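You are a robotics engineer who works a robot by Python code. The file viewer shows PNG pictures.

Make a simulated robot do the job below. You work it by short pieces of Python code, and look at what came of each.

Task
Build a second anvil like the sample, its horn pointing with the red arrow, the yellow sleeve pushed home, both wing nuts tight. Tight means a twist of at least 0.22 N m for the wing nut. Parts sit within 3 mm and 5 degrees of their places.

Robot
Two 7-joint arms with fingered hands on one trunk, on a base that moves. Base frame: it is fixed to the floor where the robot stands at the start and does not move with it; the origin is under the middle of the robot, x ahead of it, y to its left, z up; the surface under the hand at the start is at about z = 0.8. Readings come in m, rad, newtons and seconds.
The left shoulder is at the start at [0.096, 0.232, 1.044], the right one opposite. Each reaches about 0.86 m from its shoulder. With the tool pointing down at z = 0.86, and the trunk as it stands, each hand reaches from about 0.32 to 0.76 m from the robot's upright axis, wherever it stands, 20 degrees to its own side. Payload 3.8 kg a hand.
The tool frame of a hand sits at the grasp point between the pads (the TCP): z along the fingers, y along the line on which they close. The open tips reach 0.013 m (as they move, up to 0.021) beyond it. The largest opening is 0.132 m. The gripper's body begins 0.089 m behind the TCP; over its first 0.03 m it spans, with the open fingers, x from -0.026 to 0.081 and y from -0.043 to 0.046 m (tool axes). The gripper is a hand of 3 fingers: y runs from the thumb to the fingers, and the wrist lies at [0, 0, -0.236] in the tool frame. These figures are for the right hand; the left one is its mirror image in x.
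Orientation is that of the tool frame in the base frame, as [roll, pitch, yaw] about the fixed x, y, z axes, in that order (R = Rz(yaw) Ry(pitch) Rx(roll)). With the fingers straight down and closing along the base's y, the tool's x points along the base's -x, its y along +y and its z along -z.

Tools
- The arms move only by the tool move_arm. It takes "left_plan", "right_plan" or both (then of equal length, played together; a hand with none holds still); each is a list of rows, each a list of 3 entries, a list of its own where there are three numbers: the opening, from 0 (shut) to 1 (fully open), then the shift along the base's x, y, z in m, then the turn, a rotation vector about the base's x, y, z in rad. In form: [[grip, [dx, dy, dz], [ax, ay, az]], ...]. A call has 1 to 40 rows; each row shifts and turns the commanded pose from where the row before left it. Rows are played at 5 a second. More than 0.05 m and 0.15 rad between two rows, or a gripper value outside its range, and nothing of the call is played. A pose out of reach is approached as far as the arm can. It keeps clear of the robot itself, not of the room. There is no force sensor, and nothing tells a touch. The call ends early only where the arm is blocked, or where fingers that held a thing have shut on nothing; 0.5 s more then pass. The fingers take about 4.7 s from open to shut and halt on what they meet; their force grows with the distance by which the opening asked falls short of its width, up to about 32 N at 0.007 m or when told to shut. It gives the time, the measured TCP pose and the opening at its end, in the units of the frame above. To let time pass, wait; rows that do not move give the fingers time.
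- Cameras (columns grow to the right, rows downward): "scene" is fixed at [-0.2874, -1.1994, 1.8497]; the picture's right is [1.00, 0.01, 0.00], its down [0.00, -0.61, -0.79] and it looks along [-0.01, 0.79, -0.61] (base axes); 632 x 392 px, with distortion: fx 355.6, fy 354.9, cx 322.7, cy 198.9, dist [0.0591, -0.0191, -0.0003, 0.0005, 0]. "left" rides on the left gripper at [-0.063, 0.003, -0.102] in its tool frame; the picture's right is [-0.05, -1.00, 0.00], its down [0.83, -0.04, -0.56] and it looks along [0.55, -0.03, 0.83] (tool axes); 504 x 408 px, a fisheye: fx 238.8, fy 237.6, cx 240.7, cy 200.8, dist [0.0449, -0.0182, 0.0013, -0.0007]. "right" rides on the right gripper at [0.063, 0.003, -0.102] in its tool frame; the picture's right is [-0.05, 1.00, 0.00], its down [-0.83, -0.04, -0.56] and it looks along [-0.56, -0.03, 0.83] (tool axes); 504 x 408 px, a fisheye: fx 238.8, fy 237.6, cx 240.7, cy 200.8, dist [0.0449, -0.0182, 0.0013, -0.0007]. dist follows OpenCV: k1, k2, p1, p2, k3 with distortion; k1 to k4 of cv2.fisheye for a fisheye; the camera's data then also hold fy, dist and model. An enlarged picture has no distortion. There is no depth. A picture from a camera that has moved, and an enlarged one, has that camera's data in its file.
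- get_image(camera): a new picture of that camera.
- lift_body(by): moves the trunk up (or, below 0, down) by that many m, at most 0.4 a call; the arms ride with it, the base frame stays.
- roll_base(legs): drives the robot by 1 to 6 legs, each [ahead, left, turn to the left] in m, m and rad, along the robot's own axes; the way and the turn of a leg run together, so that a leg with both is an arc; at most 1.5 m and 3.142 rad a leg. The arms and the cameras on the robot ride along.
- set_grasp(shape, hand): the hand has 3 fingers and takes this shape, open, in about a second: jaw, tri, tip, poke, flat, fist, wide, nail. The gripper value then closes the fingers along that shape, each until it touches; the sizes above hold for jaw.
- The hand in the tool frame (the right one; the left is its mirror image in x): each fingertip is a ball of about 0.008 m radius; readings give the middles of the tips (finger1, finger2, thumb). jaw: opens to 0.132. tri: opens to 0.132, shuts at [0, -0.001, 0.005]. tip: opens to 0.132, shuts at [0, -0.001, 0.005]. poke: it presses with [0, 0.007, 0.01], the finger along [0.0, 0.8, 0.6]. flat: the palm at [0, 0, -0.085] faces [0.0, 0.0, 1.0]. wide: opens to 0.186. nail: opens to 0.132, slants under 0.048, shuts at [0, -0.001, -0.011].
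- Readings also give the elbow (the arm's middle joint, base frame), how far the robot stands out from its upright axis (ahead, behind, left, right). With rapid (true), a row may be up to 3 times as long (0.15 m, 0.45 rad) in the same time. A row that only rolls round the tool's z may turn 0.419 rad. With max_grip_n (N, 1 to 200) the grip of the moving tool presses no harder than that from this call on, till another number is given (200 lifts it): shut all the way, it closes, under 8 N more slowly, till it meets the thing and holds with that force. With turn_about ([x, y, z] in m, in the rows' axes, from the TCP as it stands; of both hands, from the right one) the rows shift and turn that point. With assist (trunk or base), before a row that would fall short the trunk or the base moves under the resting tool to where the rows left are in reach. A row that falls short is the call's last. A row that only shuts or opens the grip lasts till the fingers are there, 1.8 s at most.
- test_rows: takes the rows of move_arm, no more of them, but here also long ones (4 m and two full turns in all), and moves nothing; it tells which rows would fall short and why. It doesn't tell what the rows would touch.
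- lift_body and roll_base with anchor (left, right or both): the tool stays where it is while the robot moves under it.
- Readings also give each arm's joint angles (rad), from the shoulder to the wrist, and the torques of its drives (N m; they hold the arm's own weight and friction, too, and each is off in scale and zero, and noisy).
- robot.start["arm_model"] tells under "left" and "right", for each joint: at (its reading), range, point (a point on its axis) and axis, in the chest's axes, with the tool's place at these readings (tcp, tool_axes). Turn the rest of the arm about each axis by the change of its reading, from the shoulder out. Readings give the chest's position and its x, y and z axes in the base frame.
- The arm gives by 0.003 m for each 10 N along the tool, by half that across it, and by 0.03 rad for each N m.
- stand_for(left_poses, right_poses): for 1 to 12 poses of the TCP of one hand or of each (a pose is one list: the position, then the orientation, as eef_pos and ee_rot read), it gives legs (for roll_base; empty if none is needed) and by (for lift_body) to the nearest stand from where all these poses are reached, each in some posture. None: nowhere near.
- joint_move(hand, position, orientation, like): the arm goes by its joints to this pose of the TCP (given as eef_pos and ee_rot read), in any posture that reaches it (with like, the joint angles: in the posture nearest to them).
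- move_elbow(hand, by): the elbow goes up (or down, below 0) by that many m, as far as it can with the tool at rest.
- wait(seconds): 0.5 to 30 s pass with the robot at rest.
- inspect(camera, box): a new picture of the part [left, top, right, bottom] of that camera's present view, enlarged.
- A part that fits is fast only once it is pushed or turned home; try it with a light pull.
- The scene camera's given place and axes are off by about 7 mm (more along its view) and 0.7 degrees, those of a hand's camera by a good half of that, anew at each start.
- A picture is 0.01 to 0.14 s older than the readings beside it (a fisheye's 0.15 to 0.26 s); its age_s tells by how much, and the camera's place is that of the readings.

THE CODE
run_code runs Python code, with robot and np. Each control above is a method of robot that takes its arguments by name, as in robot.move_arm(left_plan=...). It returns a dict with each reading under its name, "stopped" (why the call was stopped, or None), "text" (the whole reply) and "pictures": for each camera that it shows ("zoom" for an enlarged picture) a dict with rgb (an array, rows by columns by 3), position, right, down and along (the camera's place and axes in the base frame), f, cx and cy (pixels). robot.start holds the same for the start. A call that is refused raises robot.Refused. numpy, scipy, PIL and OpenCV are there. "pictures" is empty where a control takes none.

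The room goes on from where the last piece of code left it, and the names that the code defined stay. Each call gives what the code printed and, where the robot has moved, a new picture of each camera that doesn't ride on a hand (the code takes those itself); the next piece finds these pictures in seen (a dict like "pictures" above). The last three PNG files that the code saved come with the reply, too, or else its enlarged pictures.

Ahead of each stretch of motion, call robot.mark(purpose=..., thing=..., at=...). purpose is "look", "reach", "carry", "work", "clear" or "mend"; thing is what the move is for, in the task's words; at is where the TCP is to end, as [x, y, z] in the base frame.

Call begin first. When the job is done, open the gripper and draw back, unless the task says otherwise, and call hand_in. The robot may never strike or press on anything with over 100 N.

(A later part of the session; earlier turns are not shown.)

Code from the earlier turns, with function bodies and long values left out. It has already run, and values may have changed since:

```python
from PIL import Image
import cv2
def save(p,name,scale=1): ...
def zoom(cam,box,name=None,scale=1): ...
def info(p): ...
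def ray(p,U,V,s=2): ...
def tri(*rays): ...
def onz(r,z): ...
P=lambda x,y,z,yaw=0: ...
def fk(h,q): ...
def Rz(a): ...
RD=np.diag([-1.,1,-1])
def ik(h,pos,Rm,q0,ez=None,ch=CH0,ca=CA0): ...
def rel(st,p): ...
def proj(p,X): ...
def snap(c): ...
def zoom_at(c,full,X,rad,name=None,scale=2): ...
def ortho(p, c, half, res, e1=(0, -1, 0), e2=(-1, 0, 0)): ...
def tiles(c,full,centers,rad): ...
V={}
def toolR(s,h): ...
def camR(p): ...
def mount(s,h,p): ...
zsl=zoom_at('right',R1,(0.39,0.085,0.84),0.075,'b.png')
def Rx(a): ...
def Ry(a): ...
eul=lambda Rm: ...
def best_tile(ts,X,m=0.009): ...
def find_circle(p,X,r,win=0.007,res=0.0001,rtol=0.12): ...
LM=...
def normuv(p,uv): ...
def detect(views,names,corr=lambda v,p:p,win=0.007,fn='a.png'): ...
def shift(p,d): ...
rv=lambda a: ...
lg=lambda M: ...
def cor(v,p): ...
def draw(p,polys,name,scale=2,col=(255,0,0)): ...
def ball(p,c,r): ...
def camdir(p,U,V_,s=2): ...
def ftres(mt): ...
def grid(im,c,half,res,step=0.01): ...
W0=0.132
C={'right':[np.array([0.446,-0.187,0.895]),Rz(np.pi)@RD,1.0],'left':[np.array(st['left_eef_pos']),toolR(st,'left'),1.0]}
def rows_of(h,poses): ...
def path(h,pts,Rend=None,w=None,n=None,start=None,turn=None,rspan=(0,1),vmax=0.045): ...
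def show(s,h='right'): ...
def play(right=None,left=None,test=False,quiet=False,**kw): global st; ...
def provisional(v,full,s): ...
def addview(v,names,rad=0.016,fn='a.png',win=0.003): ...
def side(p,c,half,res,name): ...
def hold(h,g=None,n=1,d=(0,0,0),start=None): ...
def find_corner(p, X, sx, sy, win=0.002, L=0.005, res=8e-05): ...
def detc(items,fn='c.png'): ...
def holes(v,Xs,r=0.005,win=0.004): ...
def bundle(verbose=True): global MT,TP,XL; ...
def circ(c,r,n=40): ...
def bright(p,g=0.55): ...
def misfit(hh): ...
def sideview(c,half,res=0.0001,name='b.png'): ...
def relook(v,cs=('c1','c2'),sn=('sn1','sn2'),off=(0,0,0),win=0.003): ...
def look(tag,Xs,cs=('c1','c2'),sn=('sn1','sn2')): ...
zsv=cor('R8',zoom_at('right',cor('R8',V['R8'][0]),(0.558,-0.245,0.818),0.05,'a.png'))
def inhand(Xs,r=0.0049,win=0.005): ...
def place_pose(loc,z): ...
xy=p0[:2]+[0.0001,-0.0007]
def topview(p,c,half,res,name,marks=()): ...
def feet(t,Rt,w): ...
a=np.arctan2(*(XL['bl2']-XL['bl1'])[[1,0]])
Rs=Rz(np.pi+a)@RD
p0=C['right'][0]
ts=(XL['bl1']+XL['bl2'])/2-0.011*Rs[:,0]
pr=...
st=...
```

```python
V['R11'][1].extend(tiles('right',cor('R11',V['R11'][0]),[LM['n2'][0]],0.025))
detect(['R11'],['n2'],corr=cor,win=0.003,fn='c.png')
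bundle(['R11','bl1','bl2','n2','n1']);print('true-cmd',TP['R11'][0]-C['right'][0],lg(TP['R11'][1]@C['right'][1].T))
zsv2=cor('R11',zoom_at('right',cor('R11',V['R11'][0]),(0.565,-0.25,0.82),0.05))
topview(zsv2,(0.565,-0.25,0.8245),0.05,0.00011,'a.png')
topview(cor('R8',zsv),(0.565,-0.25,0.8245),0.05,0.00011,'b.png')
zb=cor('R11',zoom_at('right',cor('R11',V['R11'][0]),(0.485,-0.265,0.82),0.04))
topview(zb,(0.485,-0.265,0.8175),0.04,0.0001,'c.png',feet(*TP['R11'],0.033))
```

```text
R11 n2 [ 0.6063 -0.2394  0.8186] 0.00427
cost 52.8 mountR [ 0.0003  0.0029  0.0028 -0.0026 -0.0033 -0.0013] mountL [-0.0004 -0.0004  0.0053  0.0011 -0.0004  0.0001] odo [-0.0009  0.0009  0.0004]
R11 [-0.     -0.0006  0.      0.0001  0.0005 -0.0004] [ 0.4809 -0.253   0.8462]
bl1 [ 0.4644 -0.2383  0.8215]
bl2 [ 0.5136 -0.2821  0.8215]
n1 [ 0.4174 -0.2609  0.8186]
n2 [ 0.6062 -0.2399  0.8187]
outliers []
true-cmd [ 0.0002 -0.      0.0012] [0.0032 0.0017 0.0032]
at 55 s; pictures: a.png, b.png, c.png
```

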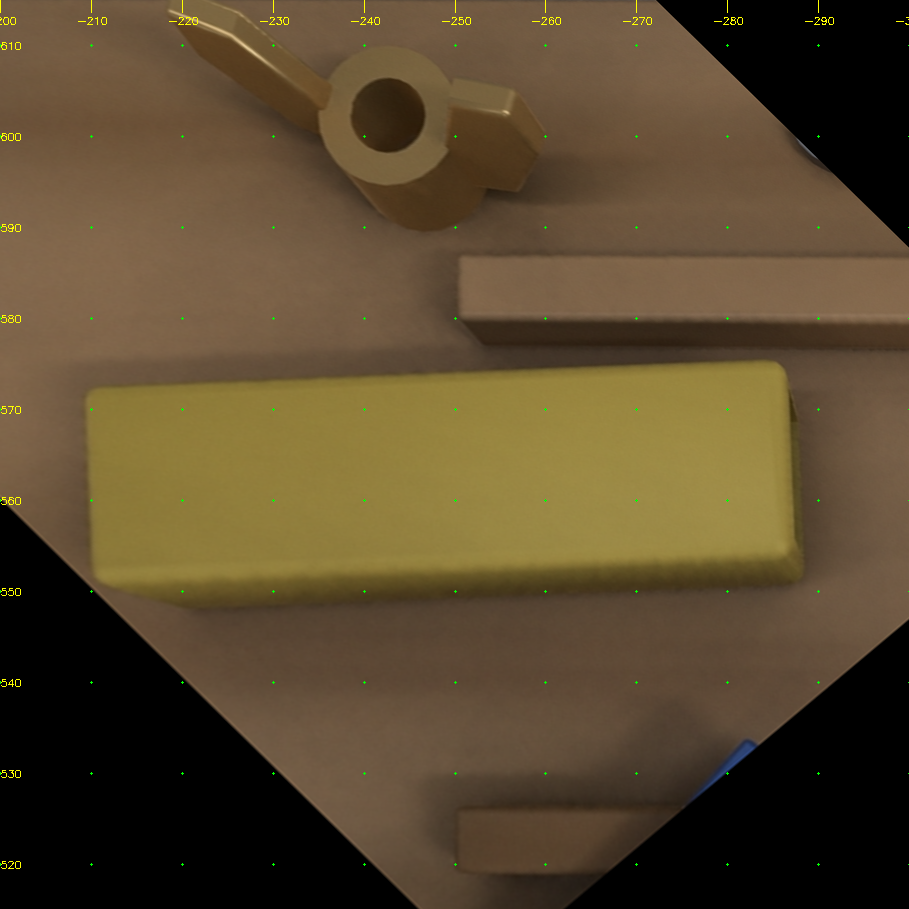

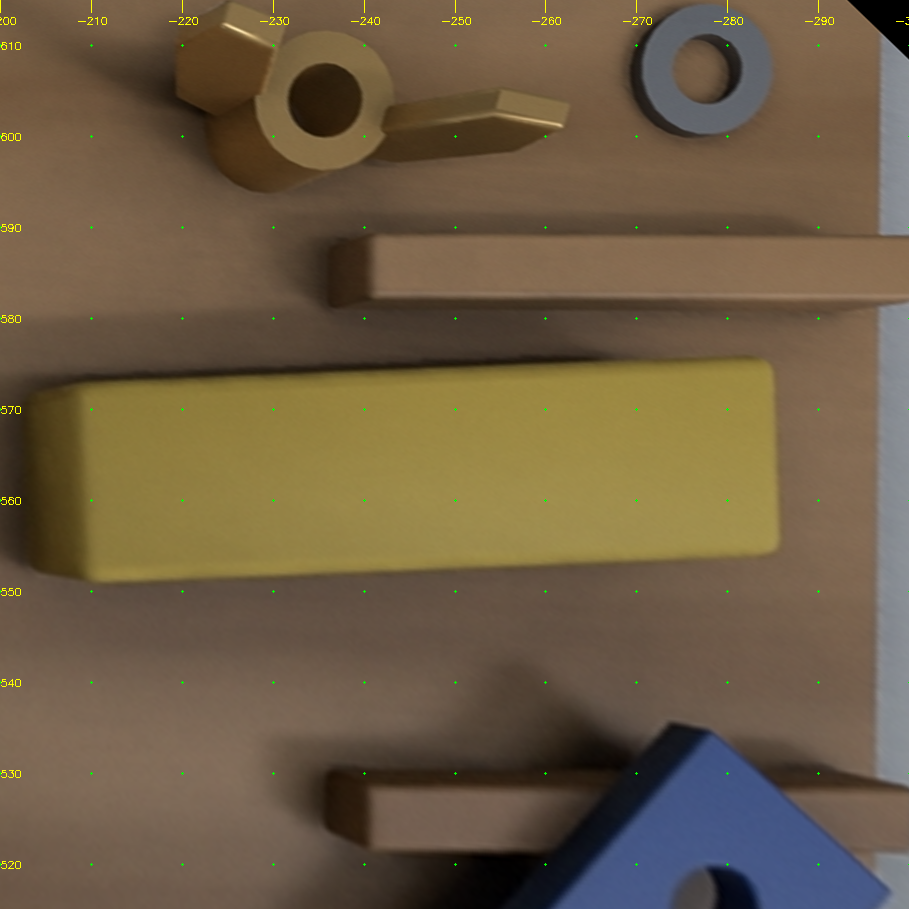

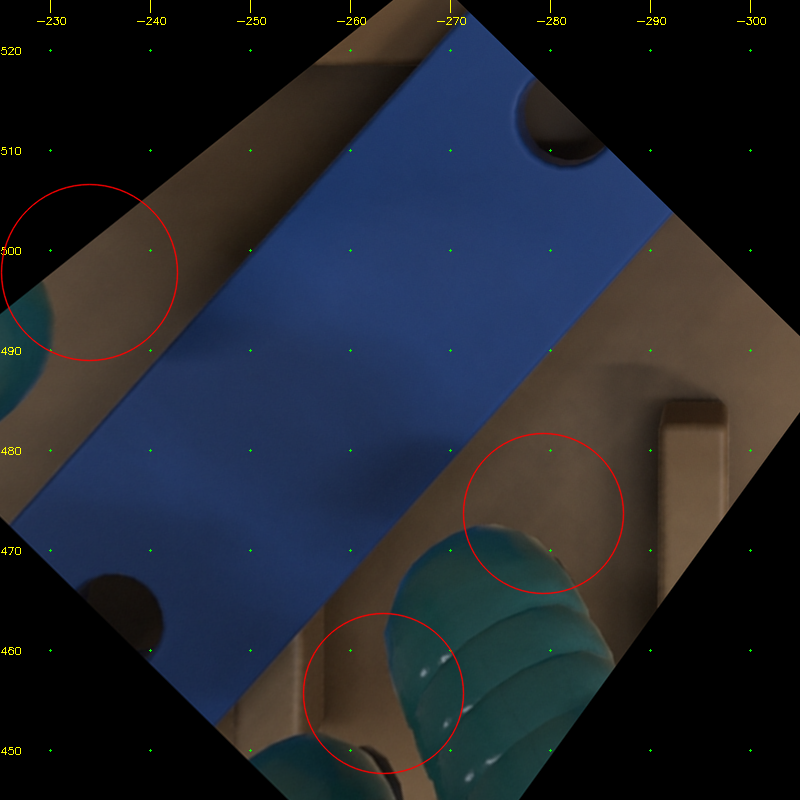

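```python
ts=(XL['bl1']+XL['bl2'])/2-0.0064*Rs[:,0]
pr=path('right',[(ts[0],ts[1],0.834),(ts[0],ts[1],0.8224)],n=5)
play(pr);st=robot.wait(seconds=0.5)
addview('R12',['bl1','bl2','w1','n2'],rad=0.02)
bundle(['R12']);print('true-cmd',TP['R12'][0]-C['right'][0],lg(TP['R12'][1]@C['right'][1].T))
save(V['R12'][0],'b.png',2)
```

```text
t 56.0 stopped None right pos [0.4846, -0.2548, 0.8227] err [0.0003 0.0011 0.0003] rerr [0.0032 0.0012 0.0036] w 0.0341
   tips [[0.012, 0.0248, 0.0043], [-0.0112, 0.0247, 0.0053], [0.0, -0.0251, 0.0041]] q [0.81, 2.016, -1.124, 1.848, -1.255, 0.883, -0.316] tq [3.94, 18.46, 7.15, -1.07, -0.1, -0.12, 0.02] elb [0.269, -0.3484, 1.2418]
    ["right joints allow a turn about the tool's z of: [3.316, -2.618]"]
R12 bl1 [ 0.4654 -0.238   0.8215] 0.00484
R12 bl2 [ 0.5144 -0.2817  0.8215] 0.00487
R12 w1 [ 0.4129 -0.2176  0.8102] 0.00798
R12 n2 [ 0.6066 -0.2394  0.8187] 0.00428
cost 56.1 mountR [ 0.0004  0.0029  0.0028 -0.0025 -0.0034 -0.0014] mountL [-0.0004 -0.0004  0.0053  0.0011 -0.0004 -0.0001] odo [-0.0008  0.0009  0.0005]
R12 [-0.0007 -0.0005  0.0005 -0.0005  0.0001 -0.0007] [ 0.4839 -0.2552  0.8232]
outliers []
true-cmd [-0.0004  0.0008  0.0008] [0.0027 0.0013 0.0029]
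at 57 s; pictures: scene, a.png, b.png
```

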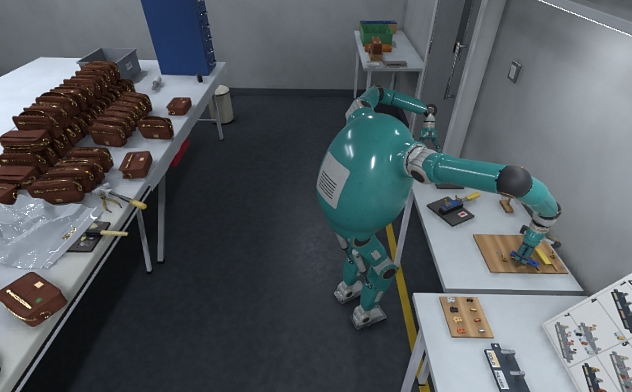

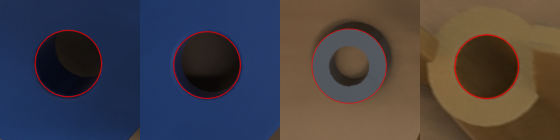

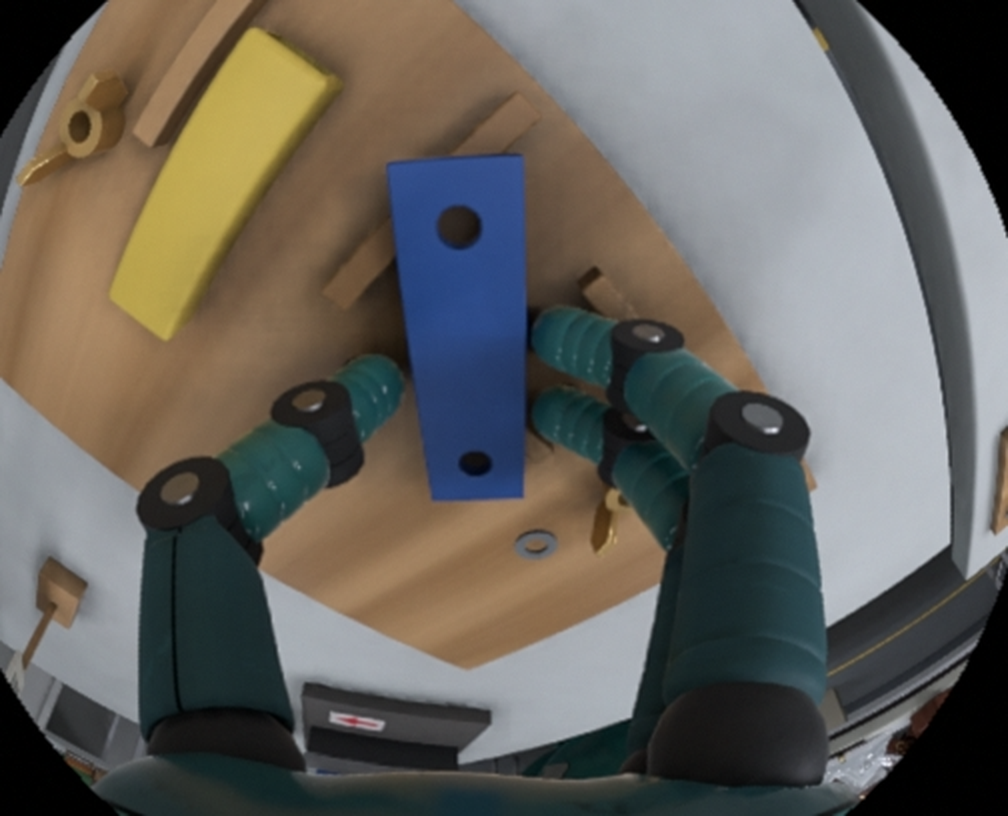

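```python
play(hold('right',0,1),max_grip_n=7.5)
st=robot.wait(seconds=0.5);show(st)
save(snap('right'),'c.png',2)
if 0.022<st['right_width']<0.029:
    robot.mark(purpose='carry',thing='blue strap of the anvil',at=[0.341,0.285,0.855])
    p0=C['right'][0];play(path('right',[p0+[0,0,0.026]],n=4));st=robot.wait(seconds=0.5)
    loc=inhand([(-0.026,-0.001,0.0017),(0.040,-0.001,0.0017)])
    save(V['Rx'][0],'b.png',2)
    zl=sideview((0.48,-0.26,0.845),(0.07,0.03),0.00012,'c.png')
```

```text
t 57.6 stopped None right pos [0.4847, -0.2546, 0.8227] err [0.0004 0.0013 0.0003] rerr [0.0032 0.0012 0.0036] w 0.0263
   tips [[0.0118, 0.0198, 0.005], [-0.0123, 0.0193, 0.0051], [0.0003, -0.0213, 0.003]] q [0.81, 2.016, -1.124, 1.848, -1.255, 0.883, -0.316] tq [4.18, 18.23, 7.37, -1.29, -0.07, -0.09, 0.01] elb [0.269, -0.3484, 1.2418]
    ["right joints allow a turn about the tool's z of: [3.316, -2.618]"]
t 58.1 stopped None right pos [0.4847, -0.2547, 0.8226] err [0.0004 0.0012 0.0002] rerr [0.0032 0.0012 0.0036] w 0.0262
   tips [[0.0118, 0.0198, 0.005], [-0.0123, 0.0193, 0.0051], [0.0003, -0.0213, 0.003]] q [0.81, 2.016, -1.124, 1.848, -1.255, 0.883, -0.316] tq [4.37, 18.53, 7.44, -1.14, -0.02, -0.08, 0.0] elb [0.269, -0.3484, 1.2418]
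t 59.3 stopped None right pos [0.484, -0.2549, 0.8489] err [-0.0003  0.001   0.0005] rerr [0.0032 0.0012 0.0036] w 0.0262
   tips [[0.0118, 0.0198, 0.005], [-0.0123, 0.0193, 0.0051], [0.0003, -0.0213, 0.003]] q [0.927, 2.065, -1.187, 1.868, -1.229, 0.939, -0.333] tq [3.79, 18.2, 8.26, -1.15, -0.04, 0.05, 0.01] elb [0.2565, -0.3537, 1.2526]
    ["right joints allow a turn about the tool's z of: [3.316, -2.618]"]
hole [ 0.4675 -0.2401  0.8473] 0.00429
hole [ 0.5141 -0.2821  0.8471] 0.00484
scaled [array([ 0.4644, -0.2368,  0.8421]), array([ 0.5134, -0.281 ,  0.8418])]
in hand [[-0.0269 -0.0009  0.007 ]
 [ 0.0391 -0.0002  0.007 ]]
at 60 s; pictures: scene, a.png, b.png, c.png
```

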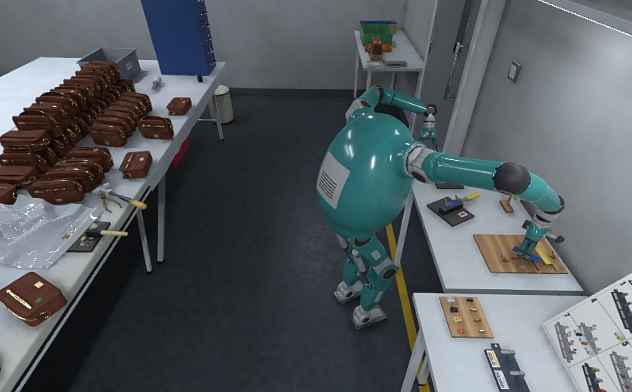

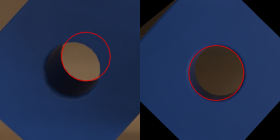

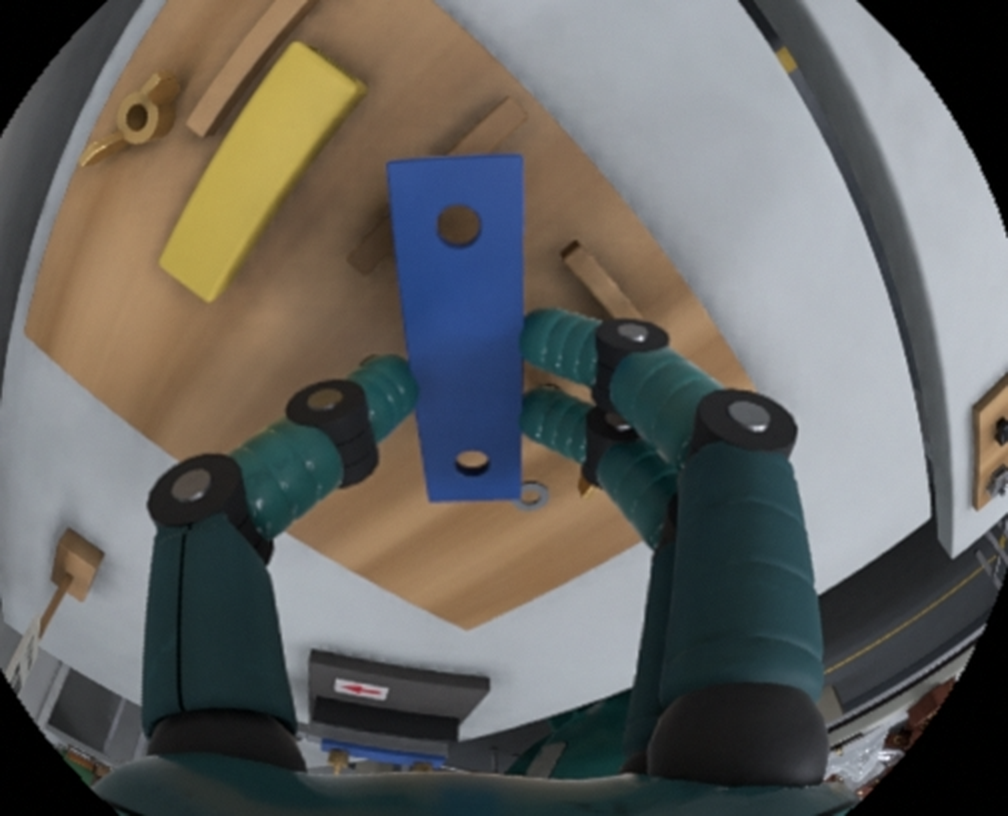

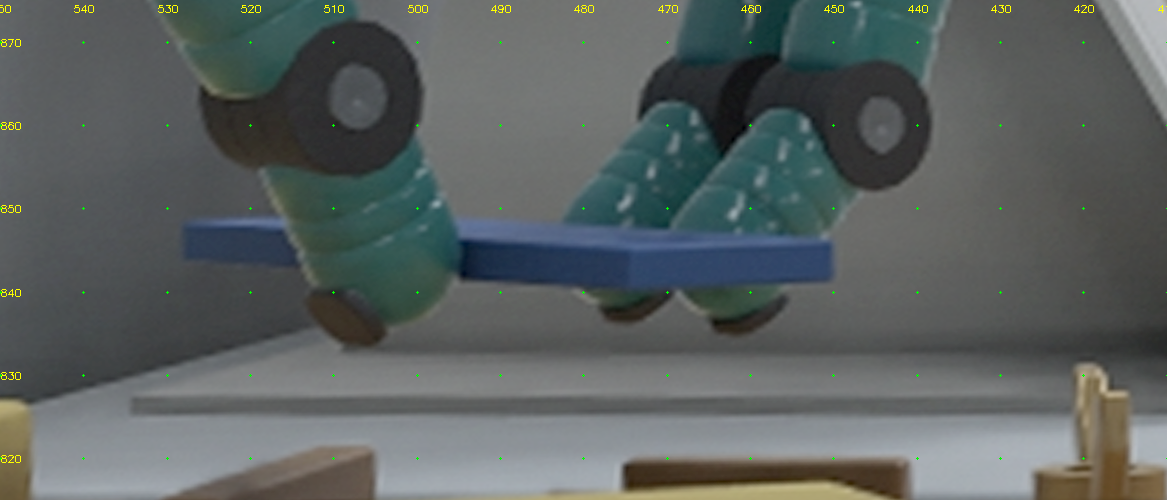

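```python
loc=np.array([(-0.0258,-0.001,0.0017),(0.0402,-0.0001,0.0017)])
t,Rt=place_pose(loc,0.875);print(t)
p0=C['right'][0]
pr=path('right',[(0.478,-0.225,0.88),(0.45,-0.08,0.912),(0.40,0.12,0.912),(t[0]+0.008,t[1]-0.018,0.893),t],Rt,n=22)
if play(pr,test=True):
    play(pr);st=robot.wait(seconds=0.5)
    Xs=[XL[k]*[1,1,0]+[0,0,0.8735] for k in ('s1','s2')]
    v=look('13',Xs);hh=holes(v,Xs,win=0.002);misfit(hh)
    zl=sideview((0.345,0.286,0.86),(0.06,0.03))
    save(V[v][0],'d.png',2)
```

```text
[0.3395 0.2848 0.875 ]
every row is in reach
right fingertips at the last pose, as now bent (base frame): [[0.351, 0.265, 0.871], [0.327, 0.265, 0.871], [0.339, 0.306, 0.873]]
t 64.7 stopped None right pos [0.3393, 0.2841, 0.8762] err [-0.0002 -0.0007  0.0012] rerr [ 0.0046  0.003  -0.0011] w 0.0262
   tips [[0.0118, 0.0198, 0.005], [-0.0123, 0.0193, 0.0051], [0.0003, -0.0213, 0.003]] q [1.604, 0.613, -1.105, 1.754, -1.747, 1.693, 0.339] tq [13.26, 5.6, 10.01, 1.42, -0.13, -0.15, 0.06] elb [0.4107, -0.0052, 1.0806]
    ["right joints allow a turn about the tool's z of: [2.618, -3.316]"]
c1 [-0.0001 -0.001   0.    ]
c2 [-0.0001 -0.001   0.    ]
sn1 [-0.0006 -0.0013  0.    ]
sn2 [-0.0005 -0.0015  0.    ]
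cost 57.5 mountR [ 0.0004  0.0029  0.0028 -0.0025 -0.0035 -0.0015] mountL [-0.0003 -0.0004  0.0054  0.0011 -0.0004 -0.0002] odo [-0.0008  0.0009  0.0004]
R13 [ 0.0001  0.0007 -0.0002  0.0004 -0.0001  0.0008] [0.3392 0.2849 0.876 ]
outliers []
true-cmd [-0.0003  0.0001  0.001 ] [ 0.005   0.0029 -0.0023]
hole [0.3163 0.2855 0.8735] 0.00453
hole [0.3794 0.2853 0.8735] 0.00487
scaled [array([0.3123, 0.2858, 0.8688]), array([0.3783, 0.2855, 0.8688])]
d [[-0.0017  0.0008  0.0063]
 [-0.0017  0.0005  0.0064]] yaw -0.003667580883884891
at 65 s; pictures: scene, a.png, b.png, d.png
```

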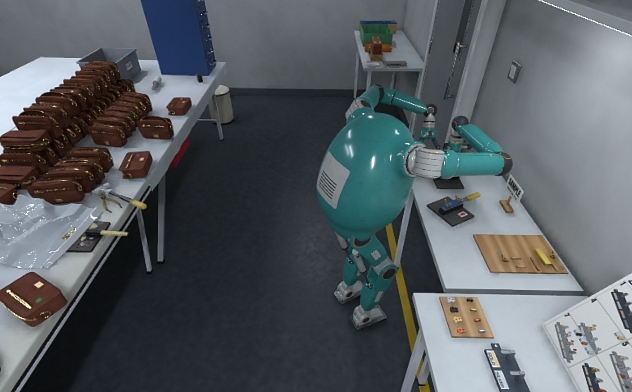

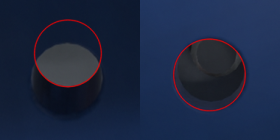

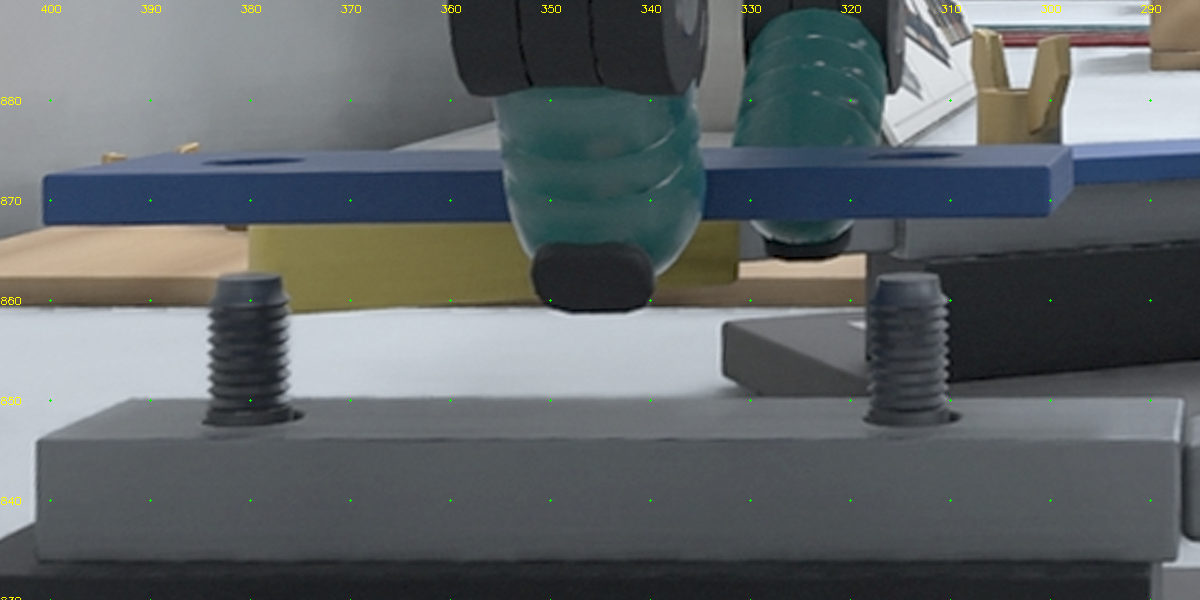

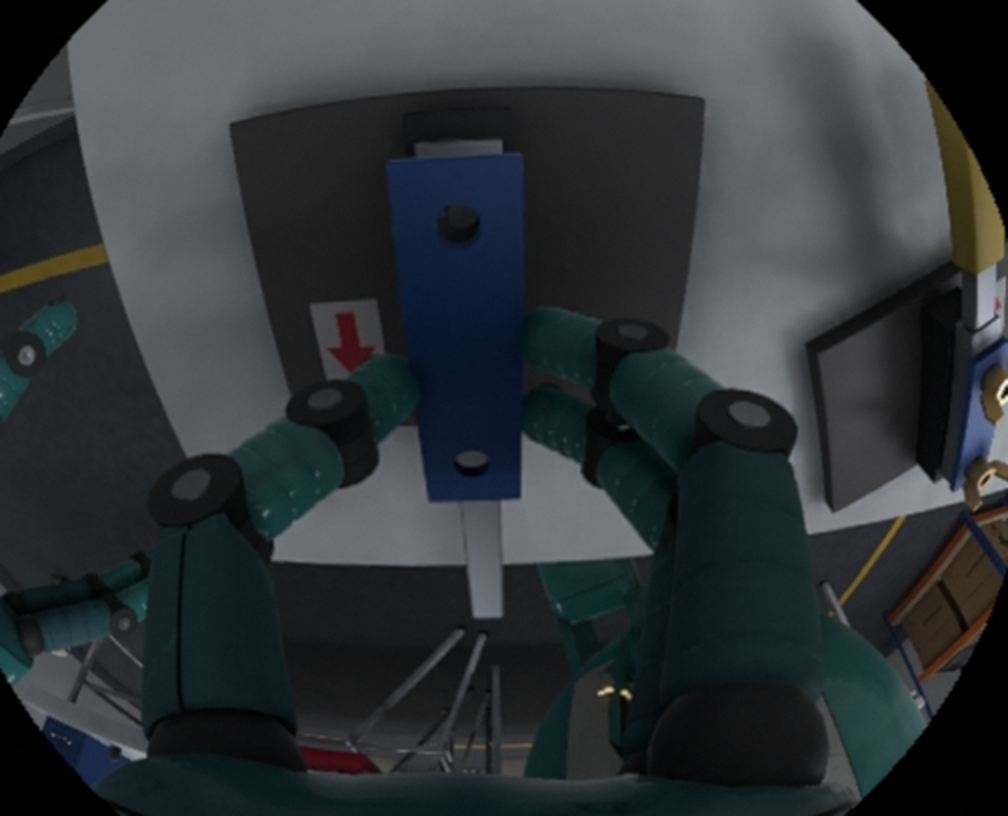

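```python
p0=C['right'][0];xy=p0[:2]+[0.0006,-0.0005]
pr=path('right',[(*xy,0.871)],Ry(-0.007)@Rz(0.003)@C['right'][1],n=2);pr+=path('right',[(*xy,0.8635)],n=3,start=pr[-1])
play(pr)
zl=sideview((0.345,0.286,0.86),(0.06,0.03),name='a.png')
if st['right_eef_pos'][2]-C['right'][0][2]<0.0025:
    play(path('right',[(*xy,0.854)],n=3))
st=robot.wait(seconds=0.5)
zl=sideview((0.345,0.286,0.86),(0.06,0.03))
save(snap('right'),'d.png',2)
```

```text
t 66.4 stopped None right pos [0.3387, 0.2845, 0.8648] err [-0.0014  0.0002  0.0013] rerr [-0.0055  0.0019  0.0039] w 0.0262
   tips [[0.0118, 0.0198, 0.005], [-0.0123, 0.0193, 0.0051], [0.0003, -0.0213, 0.003]] q [1.593, 0.606, -1.124, 1.749, -1.768, 1.682, 0.33] tq [13.4, 5.03, 9.89, 1.43, -0.09, -0.12, -0.01] elb [0.4139, -0.0016, 1.074]
    ["right joints allow a turn about the tool's z of: [2.793, -3.316]"]
t 67.3 stopped None right pos [0.3404, 0.284, 0.8553] err [ 0.0003 -0.0003  0.0013] rerr [-0.0035 -0.001   0.0029] w 0.0262
   tips [[0.0118, 0.0198, 0.005], [-0.0123, 0.0193, 0.0051], [0.0003, -0.0213, 0.003]] q [1.58, 0.6, -1.136, 1.742, -1.785, 1.669, 0.325] tq [13.45, 5.74, 9.83, 1.56, -0.08, -0.05, 0.0] elb [0.4105, -0.0041, 1.071]
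    ["right joints allow a turn about the tool's z of: [2.793, -3.316]"]
at 68 s; pictures: scene, a.png, b.png, d.png
```

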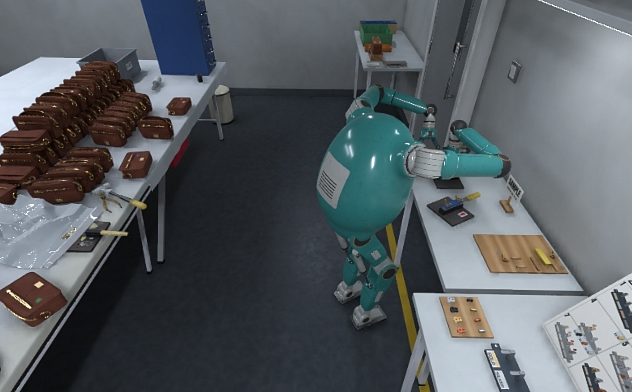

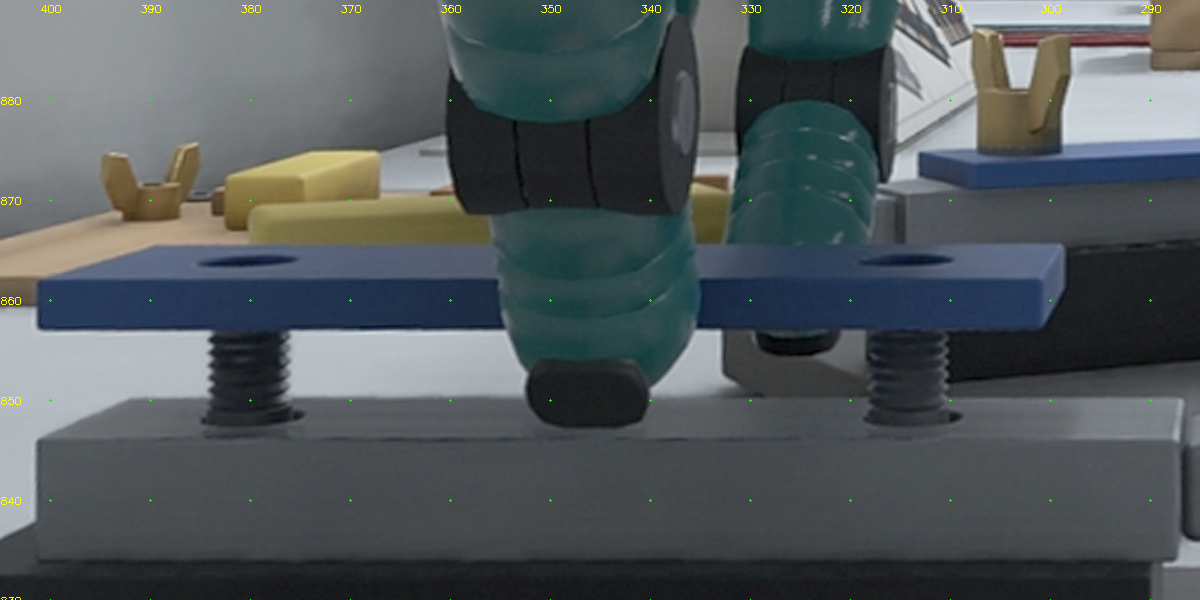

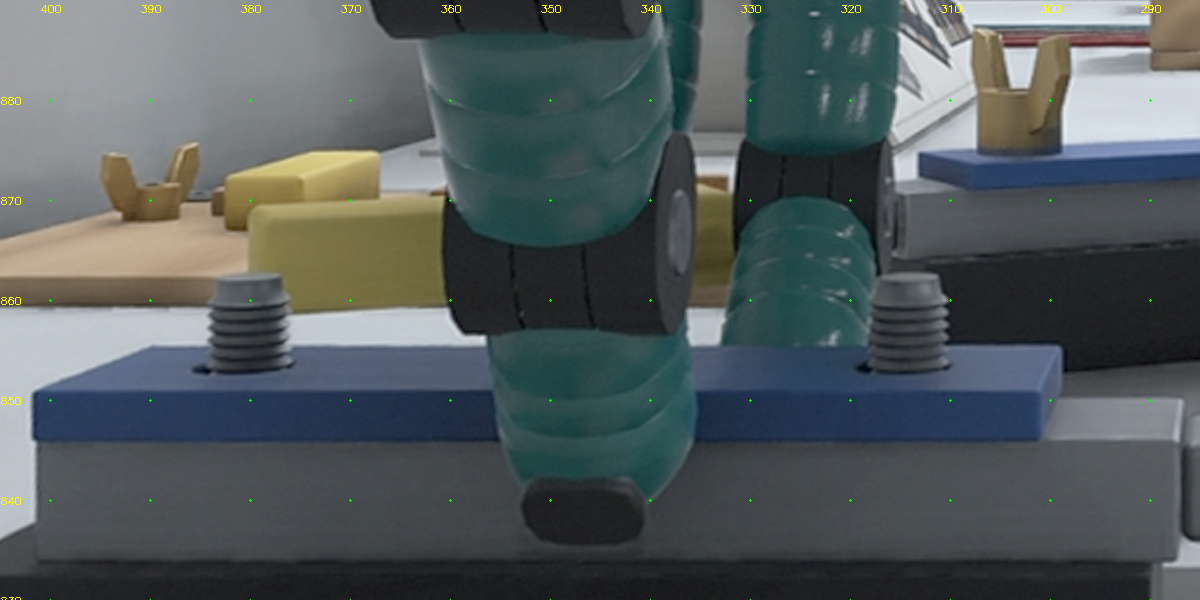

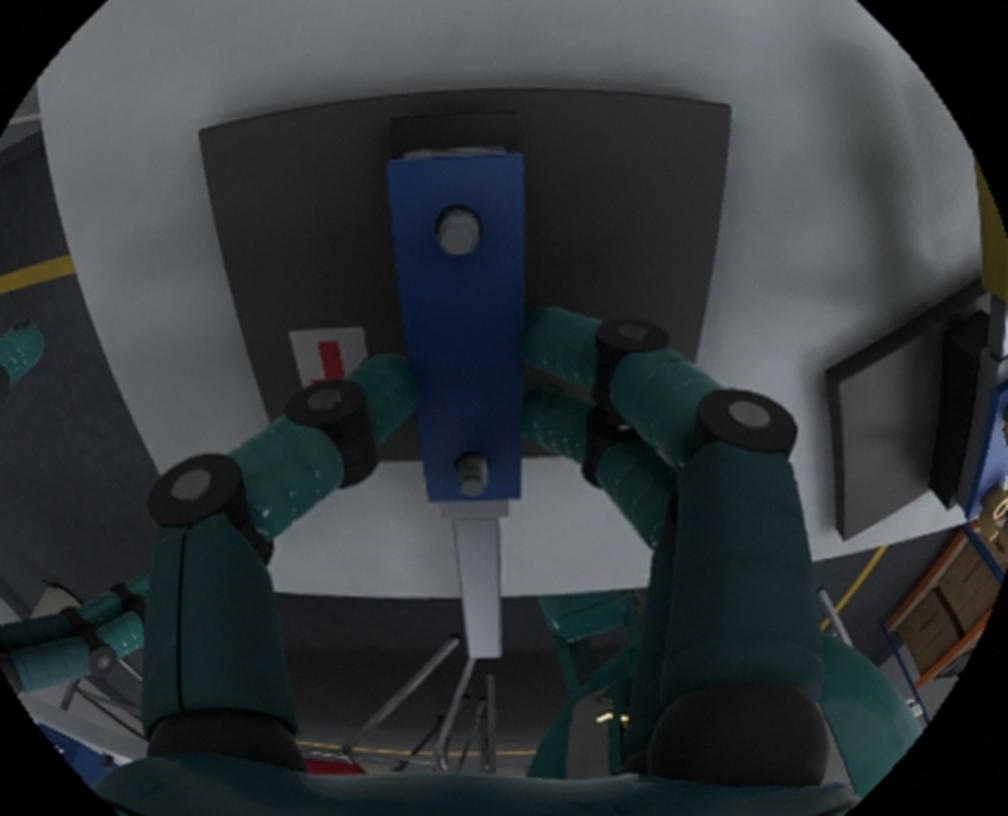

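```python
v=look('14',[XL['s1'],XL['s2']],sn=());detect([v],['s1','s2'],corr=cor,win=0.0015,fn='d.png');bundle([v,'s1','s2'])
full=V[v][0]
pt=dict(full);pt['position']=MT['right'][0];pt['right'],pt['down'],pt['along']=MT['right'][1].T
for nm,U,x in (('th mid',(190,485),0.012),('th dist',(323,399),0.0105),('f1 mid',(748,413),0.023),('f1 dist',(631,331),0.0215),('th out',(147,503),0.011),('f1 out',(796,430),0.022)):
    o,d=ray(pt,*U);print(nm,o+d*(x-o[0])/d[0])
zh=cor(v,zoom_at('right',cor(v,full),(0.24,0.285,0.8475),0.05))
topview(zh,(0.235,0.285,0.8475),0.065,0.00014,'a.png')
ims=[]
for vv in ('R2','R1'):
    t=best_tile([cor(vv,t) for t in V[vv][1]+([zsl] if vv=='R1' else [])],(0.40,0.09,0.85),0.04)
    e=XL['sn2']-XL['sn1'];e[2]=0;e/=np.linalg.norm(e)
    im=ortho(t,XL['sn2']*[1,1,0]+[0,0,0.8505]+0.075*e,(0.075,0.02),0.000125,e1=e,e2=(e[1],-e[0],0))
    for k in range(16): cv2.line(im,(k*80,0),(k*80,40),(255,255,0),1);cv2.putText(im,str(k*10),(k*80+2,12),0,0.4,(255,255,0),1)
    ims.append(im)
Image.fromarray(np.vstack(ims)).save('b.png')
zb=cor('L5',zoom('left',[305,50,375,110],'c.png'));save(bright(zb),'c.png',2)
```

```text
c1 [-0.0005 -0.0006  0.    ]
c2 [-0.0005 -0.0006  0.    ]
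cost 59.0 mountR [ 0.0004  0.0029  0.0028 -0.0025 -0.0035 -0.0016] mountL [-0.0002 -0.0004  0.0054  0.0011 -0.0004 -0.0003] odo [-0.0007  0.0008  0.0005]
R14 [-0.0001  0.0006 -0.0002  0.      0.0003  0.0004] [0.3401 0.2845 0.8552]
outliers []
true-cmd [0.     0.0002 0.0012] [-0.0035 -0.0008  0.0033]
R14 s1 [0.3139 0.2848 0.8625] 0.00301
R14 s2 [0.3801 0.2851 0.8625] 0.00336
cost 61.2 mountR [ 0.0004  0.0029  0.0028 -0.0024 -0.0035 -0.0014] mountL [-0.0002 -0.0004  0.0053  0.001  -0.0005 -0.0003] odo [-0.0007  0.0008  0.0006]
R14 [-0.0002  0.0007 -0.0004  0.0005 -0.0001 -0.0015] [0.34   0.2846 0.855 ]
s1 [0.3139 0.2849 0.8626]
s2 [0.38   0.285  0.8625]
outliers []
th mid [ 0.012  -0.0486 -0.0452]
th dist [ 0.0105 -0.0306 -0.0166]
f1 mid [ 0.023   0.0448 -0.0452]
f1 dist [ 0.0215  0.0346 -0.0131]
th out [ 0.011  -0.0572 -0.0493]
f1 out [ 0.022   0.0522 -0.049 ]
at 68 s; pictures: a.png, b.png, c.png
```

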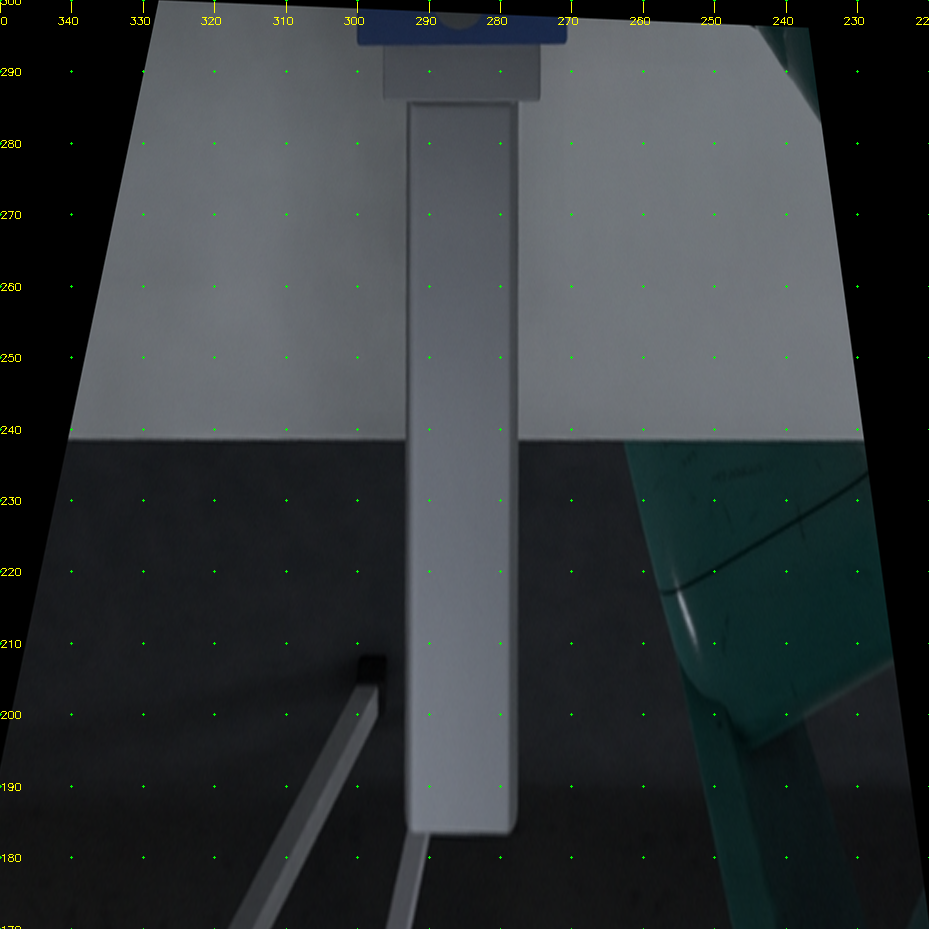

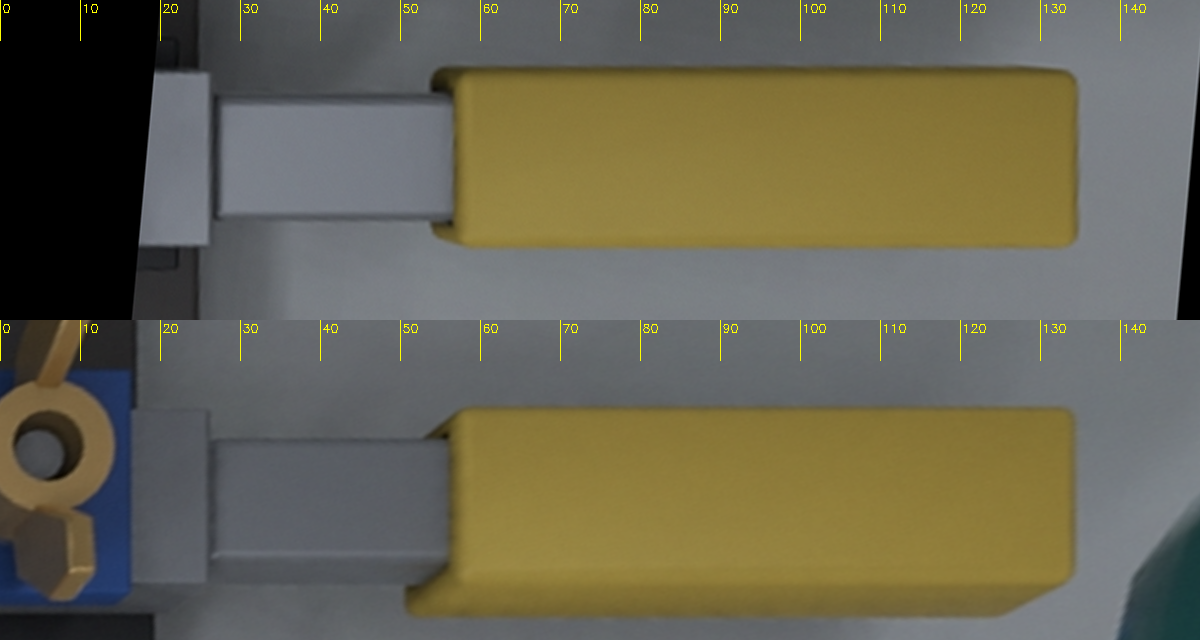

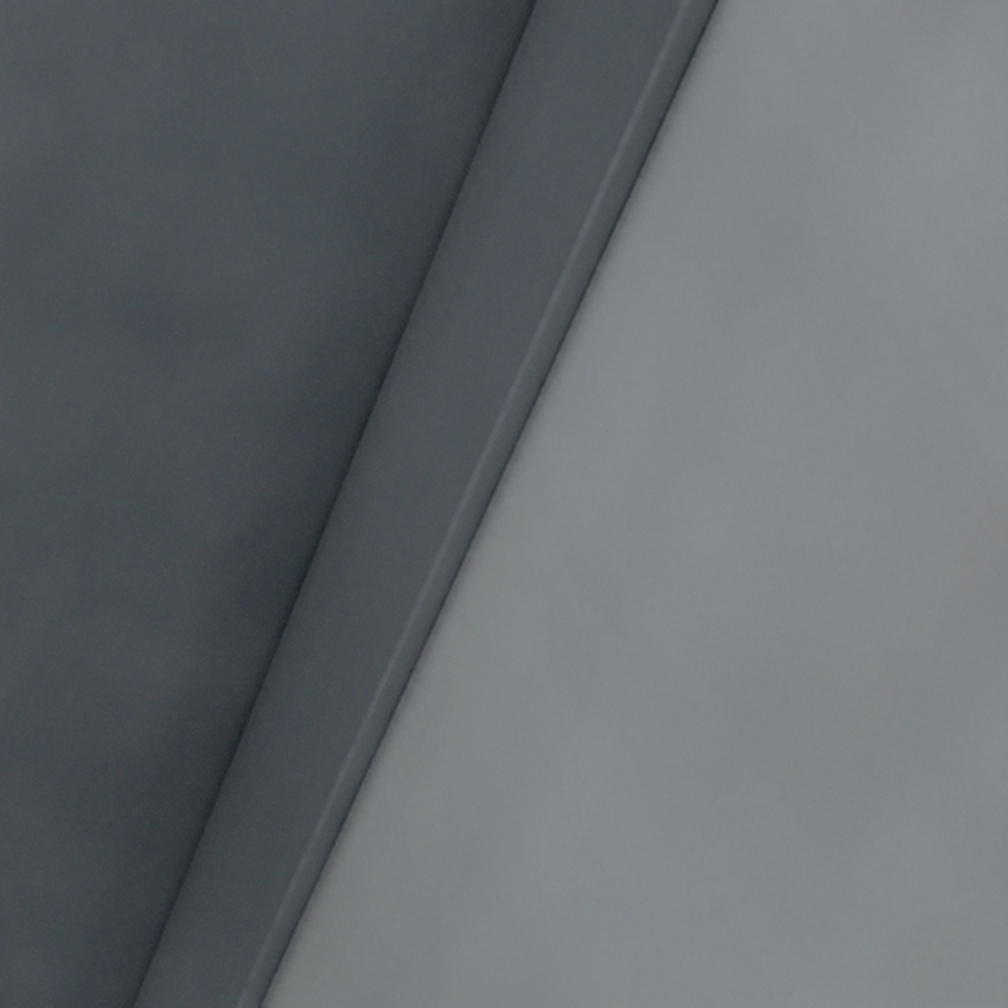

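```python
f=onz(ray(zb,335,504),0);o,d=ray(zb,463,504);tp=o+d*(f[0]-o[0])/d[0];print('baseboard',f,tp,'wall',onz(ray(zb,490,504),tp[2]))
p0=C['right'][0]
robot.mark(purpose='clear',thing='blue strap of the anvil',at=[0.34,0.284,0.885])
play(hold('right',0.034/W0,1),quiet=True)
Rsl=Rz(np.pi/2+0.039-0.003)@RD;ts=np.array([0.5625,-0.2355,0.85])
robot.mark(purpose='reach',thing='yellow sleeve',at=[0.5625,-0.2355,0.8215])
pr=path('right',[(p0[0],p0[1],0.878),(0.346,0.268,0.90),(0.42,0.10,0.915),(0.53,-0.18,0.89),ts],Rsl,n=22,rspan=(0.1,1))
pr=[(a,b,c if i<6 else 0.028/W0) for i,(a,b,c) in enumerate(pr)]
if play(pr,test=True):
    play(pr)
    st=robot.wait(seconds=0.5)
    addview('R15',['w2','n2'])
    save(V['R15'][0],'b.png',2)
```

```text
baseboard [0.6498 0.1201 0.    ] [0.6498 0.1714 0.1004] wall [0.6585 0.172  0.1004]
every row is in reach
right fingertips at the last pose, as now bent (base frame): [[0.538, -0.248, 0.846], [0.537, -0.224, 0.846], [0.588, -0.234, 0.847]]
t 73.9 stopped None right pos [0.5617, -0.2345, 0.8512] err [-0.0008  0.001   0.0012] rerr [-0.0021  0.0015 -0.0022] w 0.0289
   tips [[0.0122, 0.0222, 0.0049], [-0.0119, 0.0224, 0.0053], [0.0, -0.0238, 0.0037]] q [0.876, 1.806, -0.922, 1.553, -1.318, 1.19, 0.463] tq [6.42, 19.99, 8.94, -0.66, -0.11, 0.04, 0.04] elb [0.3046, -0.3422, 1.1906]
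    ["right joints allow a turn about the tool's z of: [2.443, -3.316]"]
R15 w2 [ 0.6128 -0.2922  0.8103] 0.00798
R15 n2 [ 0.6058 -0.2394  0.8188] 0.0043
at 74 s; pictures: scene, a.png, b.png
```

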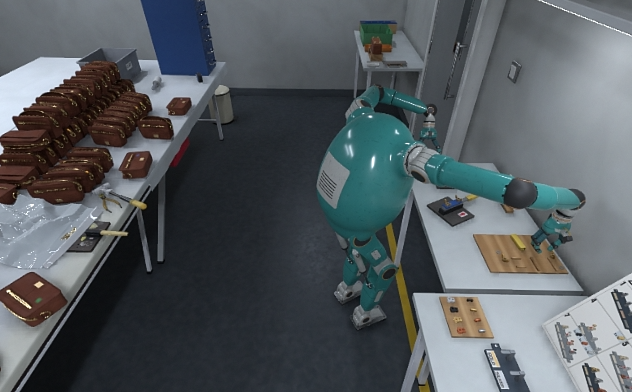

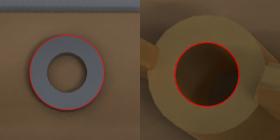

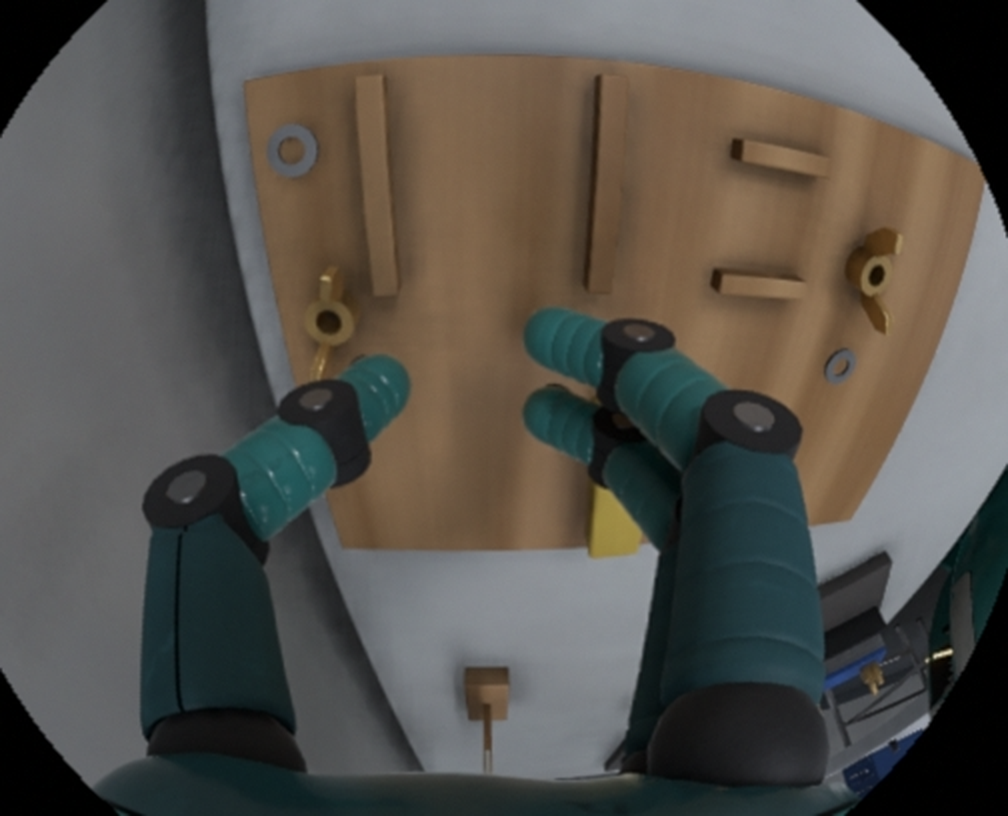

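```python
bundle(['R15','n2','w2']);print('true-cmd',TP['R15'][0]-C['right'][0],lg(TP['R15'][1]@C['right'][1].T))
zs3=zoom('scene',[495,225,545,260],'a.png',2)
zl=sideview((0.49,-0.17,0.825),(0.09,0.03),0.00014,'b.png')
zl2=sideview((0.29,0.286,0.845),(0.125,0.035),0.0002,'c.png')
Image.fromarray(np.vstack([np.array(Image.open('b.png').resize((1250,418))),np.array(Image.open('c.png'))])).save('b.png')
zr=cor('R15',zoom('right',[275,175,345,290],'c.png',2))
```

```text
cost 62.5 mountR [ 0.0004  0.0029  0.0028 -0.0024 -0.0035 -0.0014] mountL [-0.0002 -0.0004  0.0053  0.0009 -0.0005 -0.0003] odo [-0.0007  0.0009  0.0006]
R15 [ 0.0003 -0.0004  0.0003 -0.0005  0.0005 -0.0001] [ 0.5619 -0.2346  0.852 ]
n2 [ 0.6063 -0.2397  0.8188]
w2 [ 0.6133 -0.2928  0.8103]
outliers []
true-cmd [-0.0006  0.0009  0.002 ] [-0.0035 -0.0002 -0.0003]
at 74 s; pictures: a.png, b.png, c.png
```

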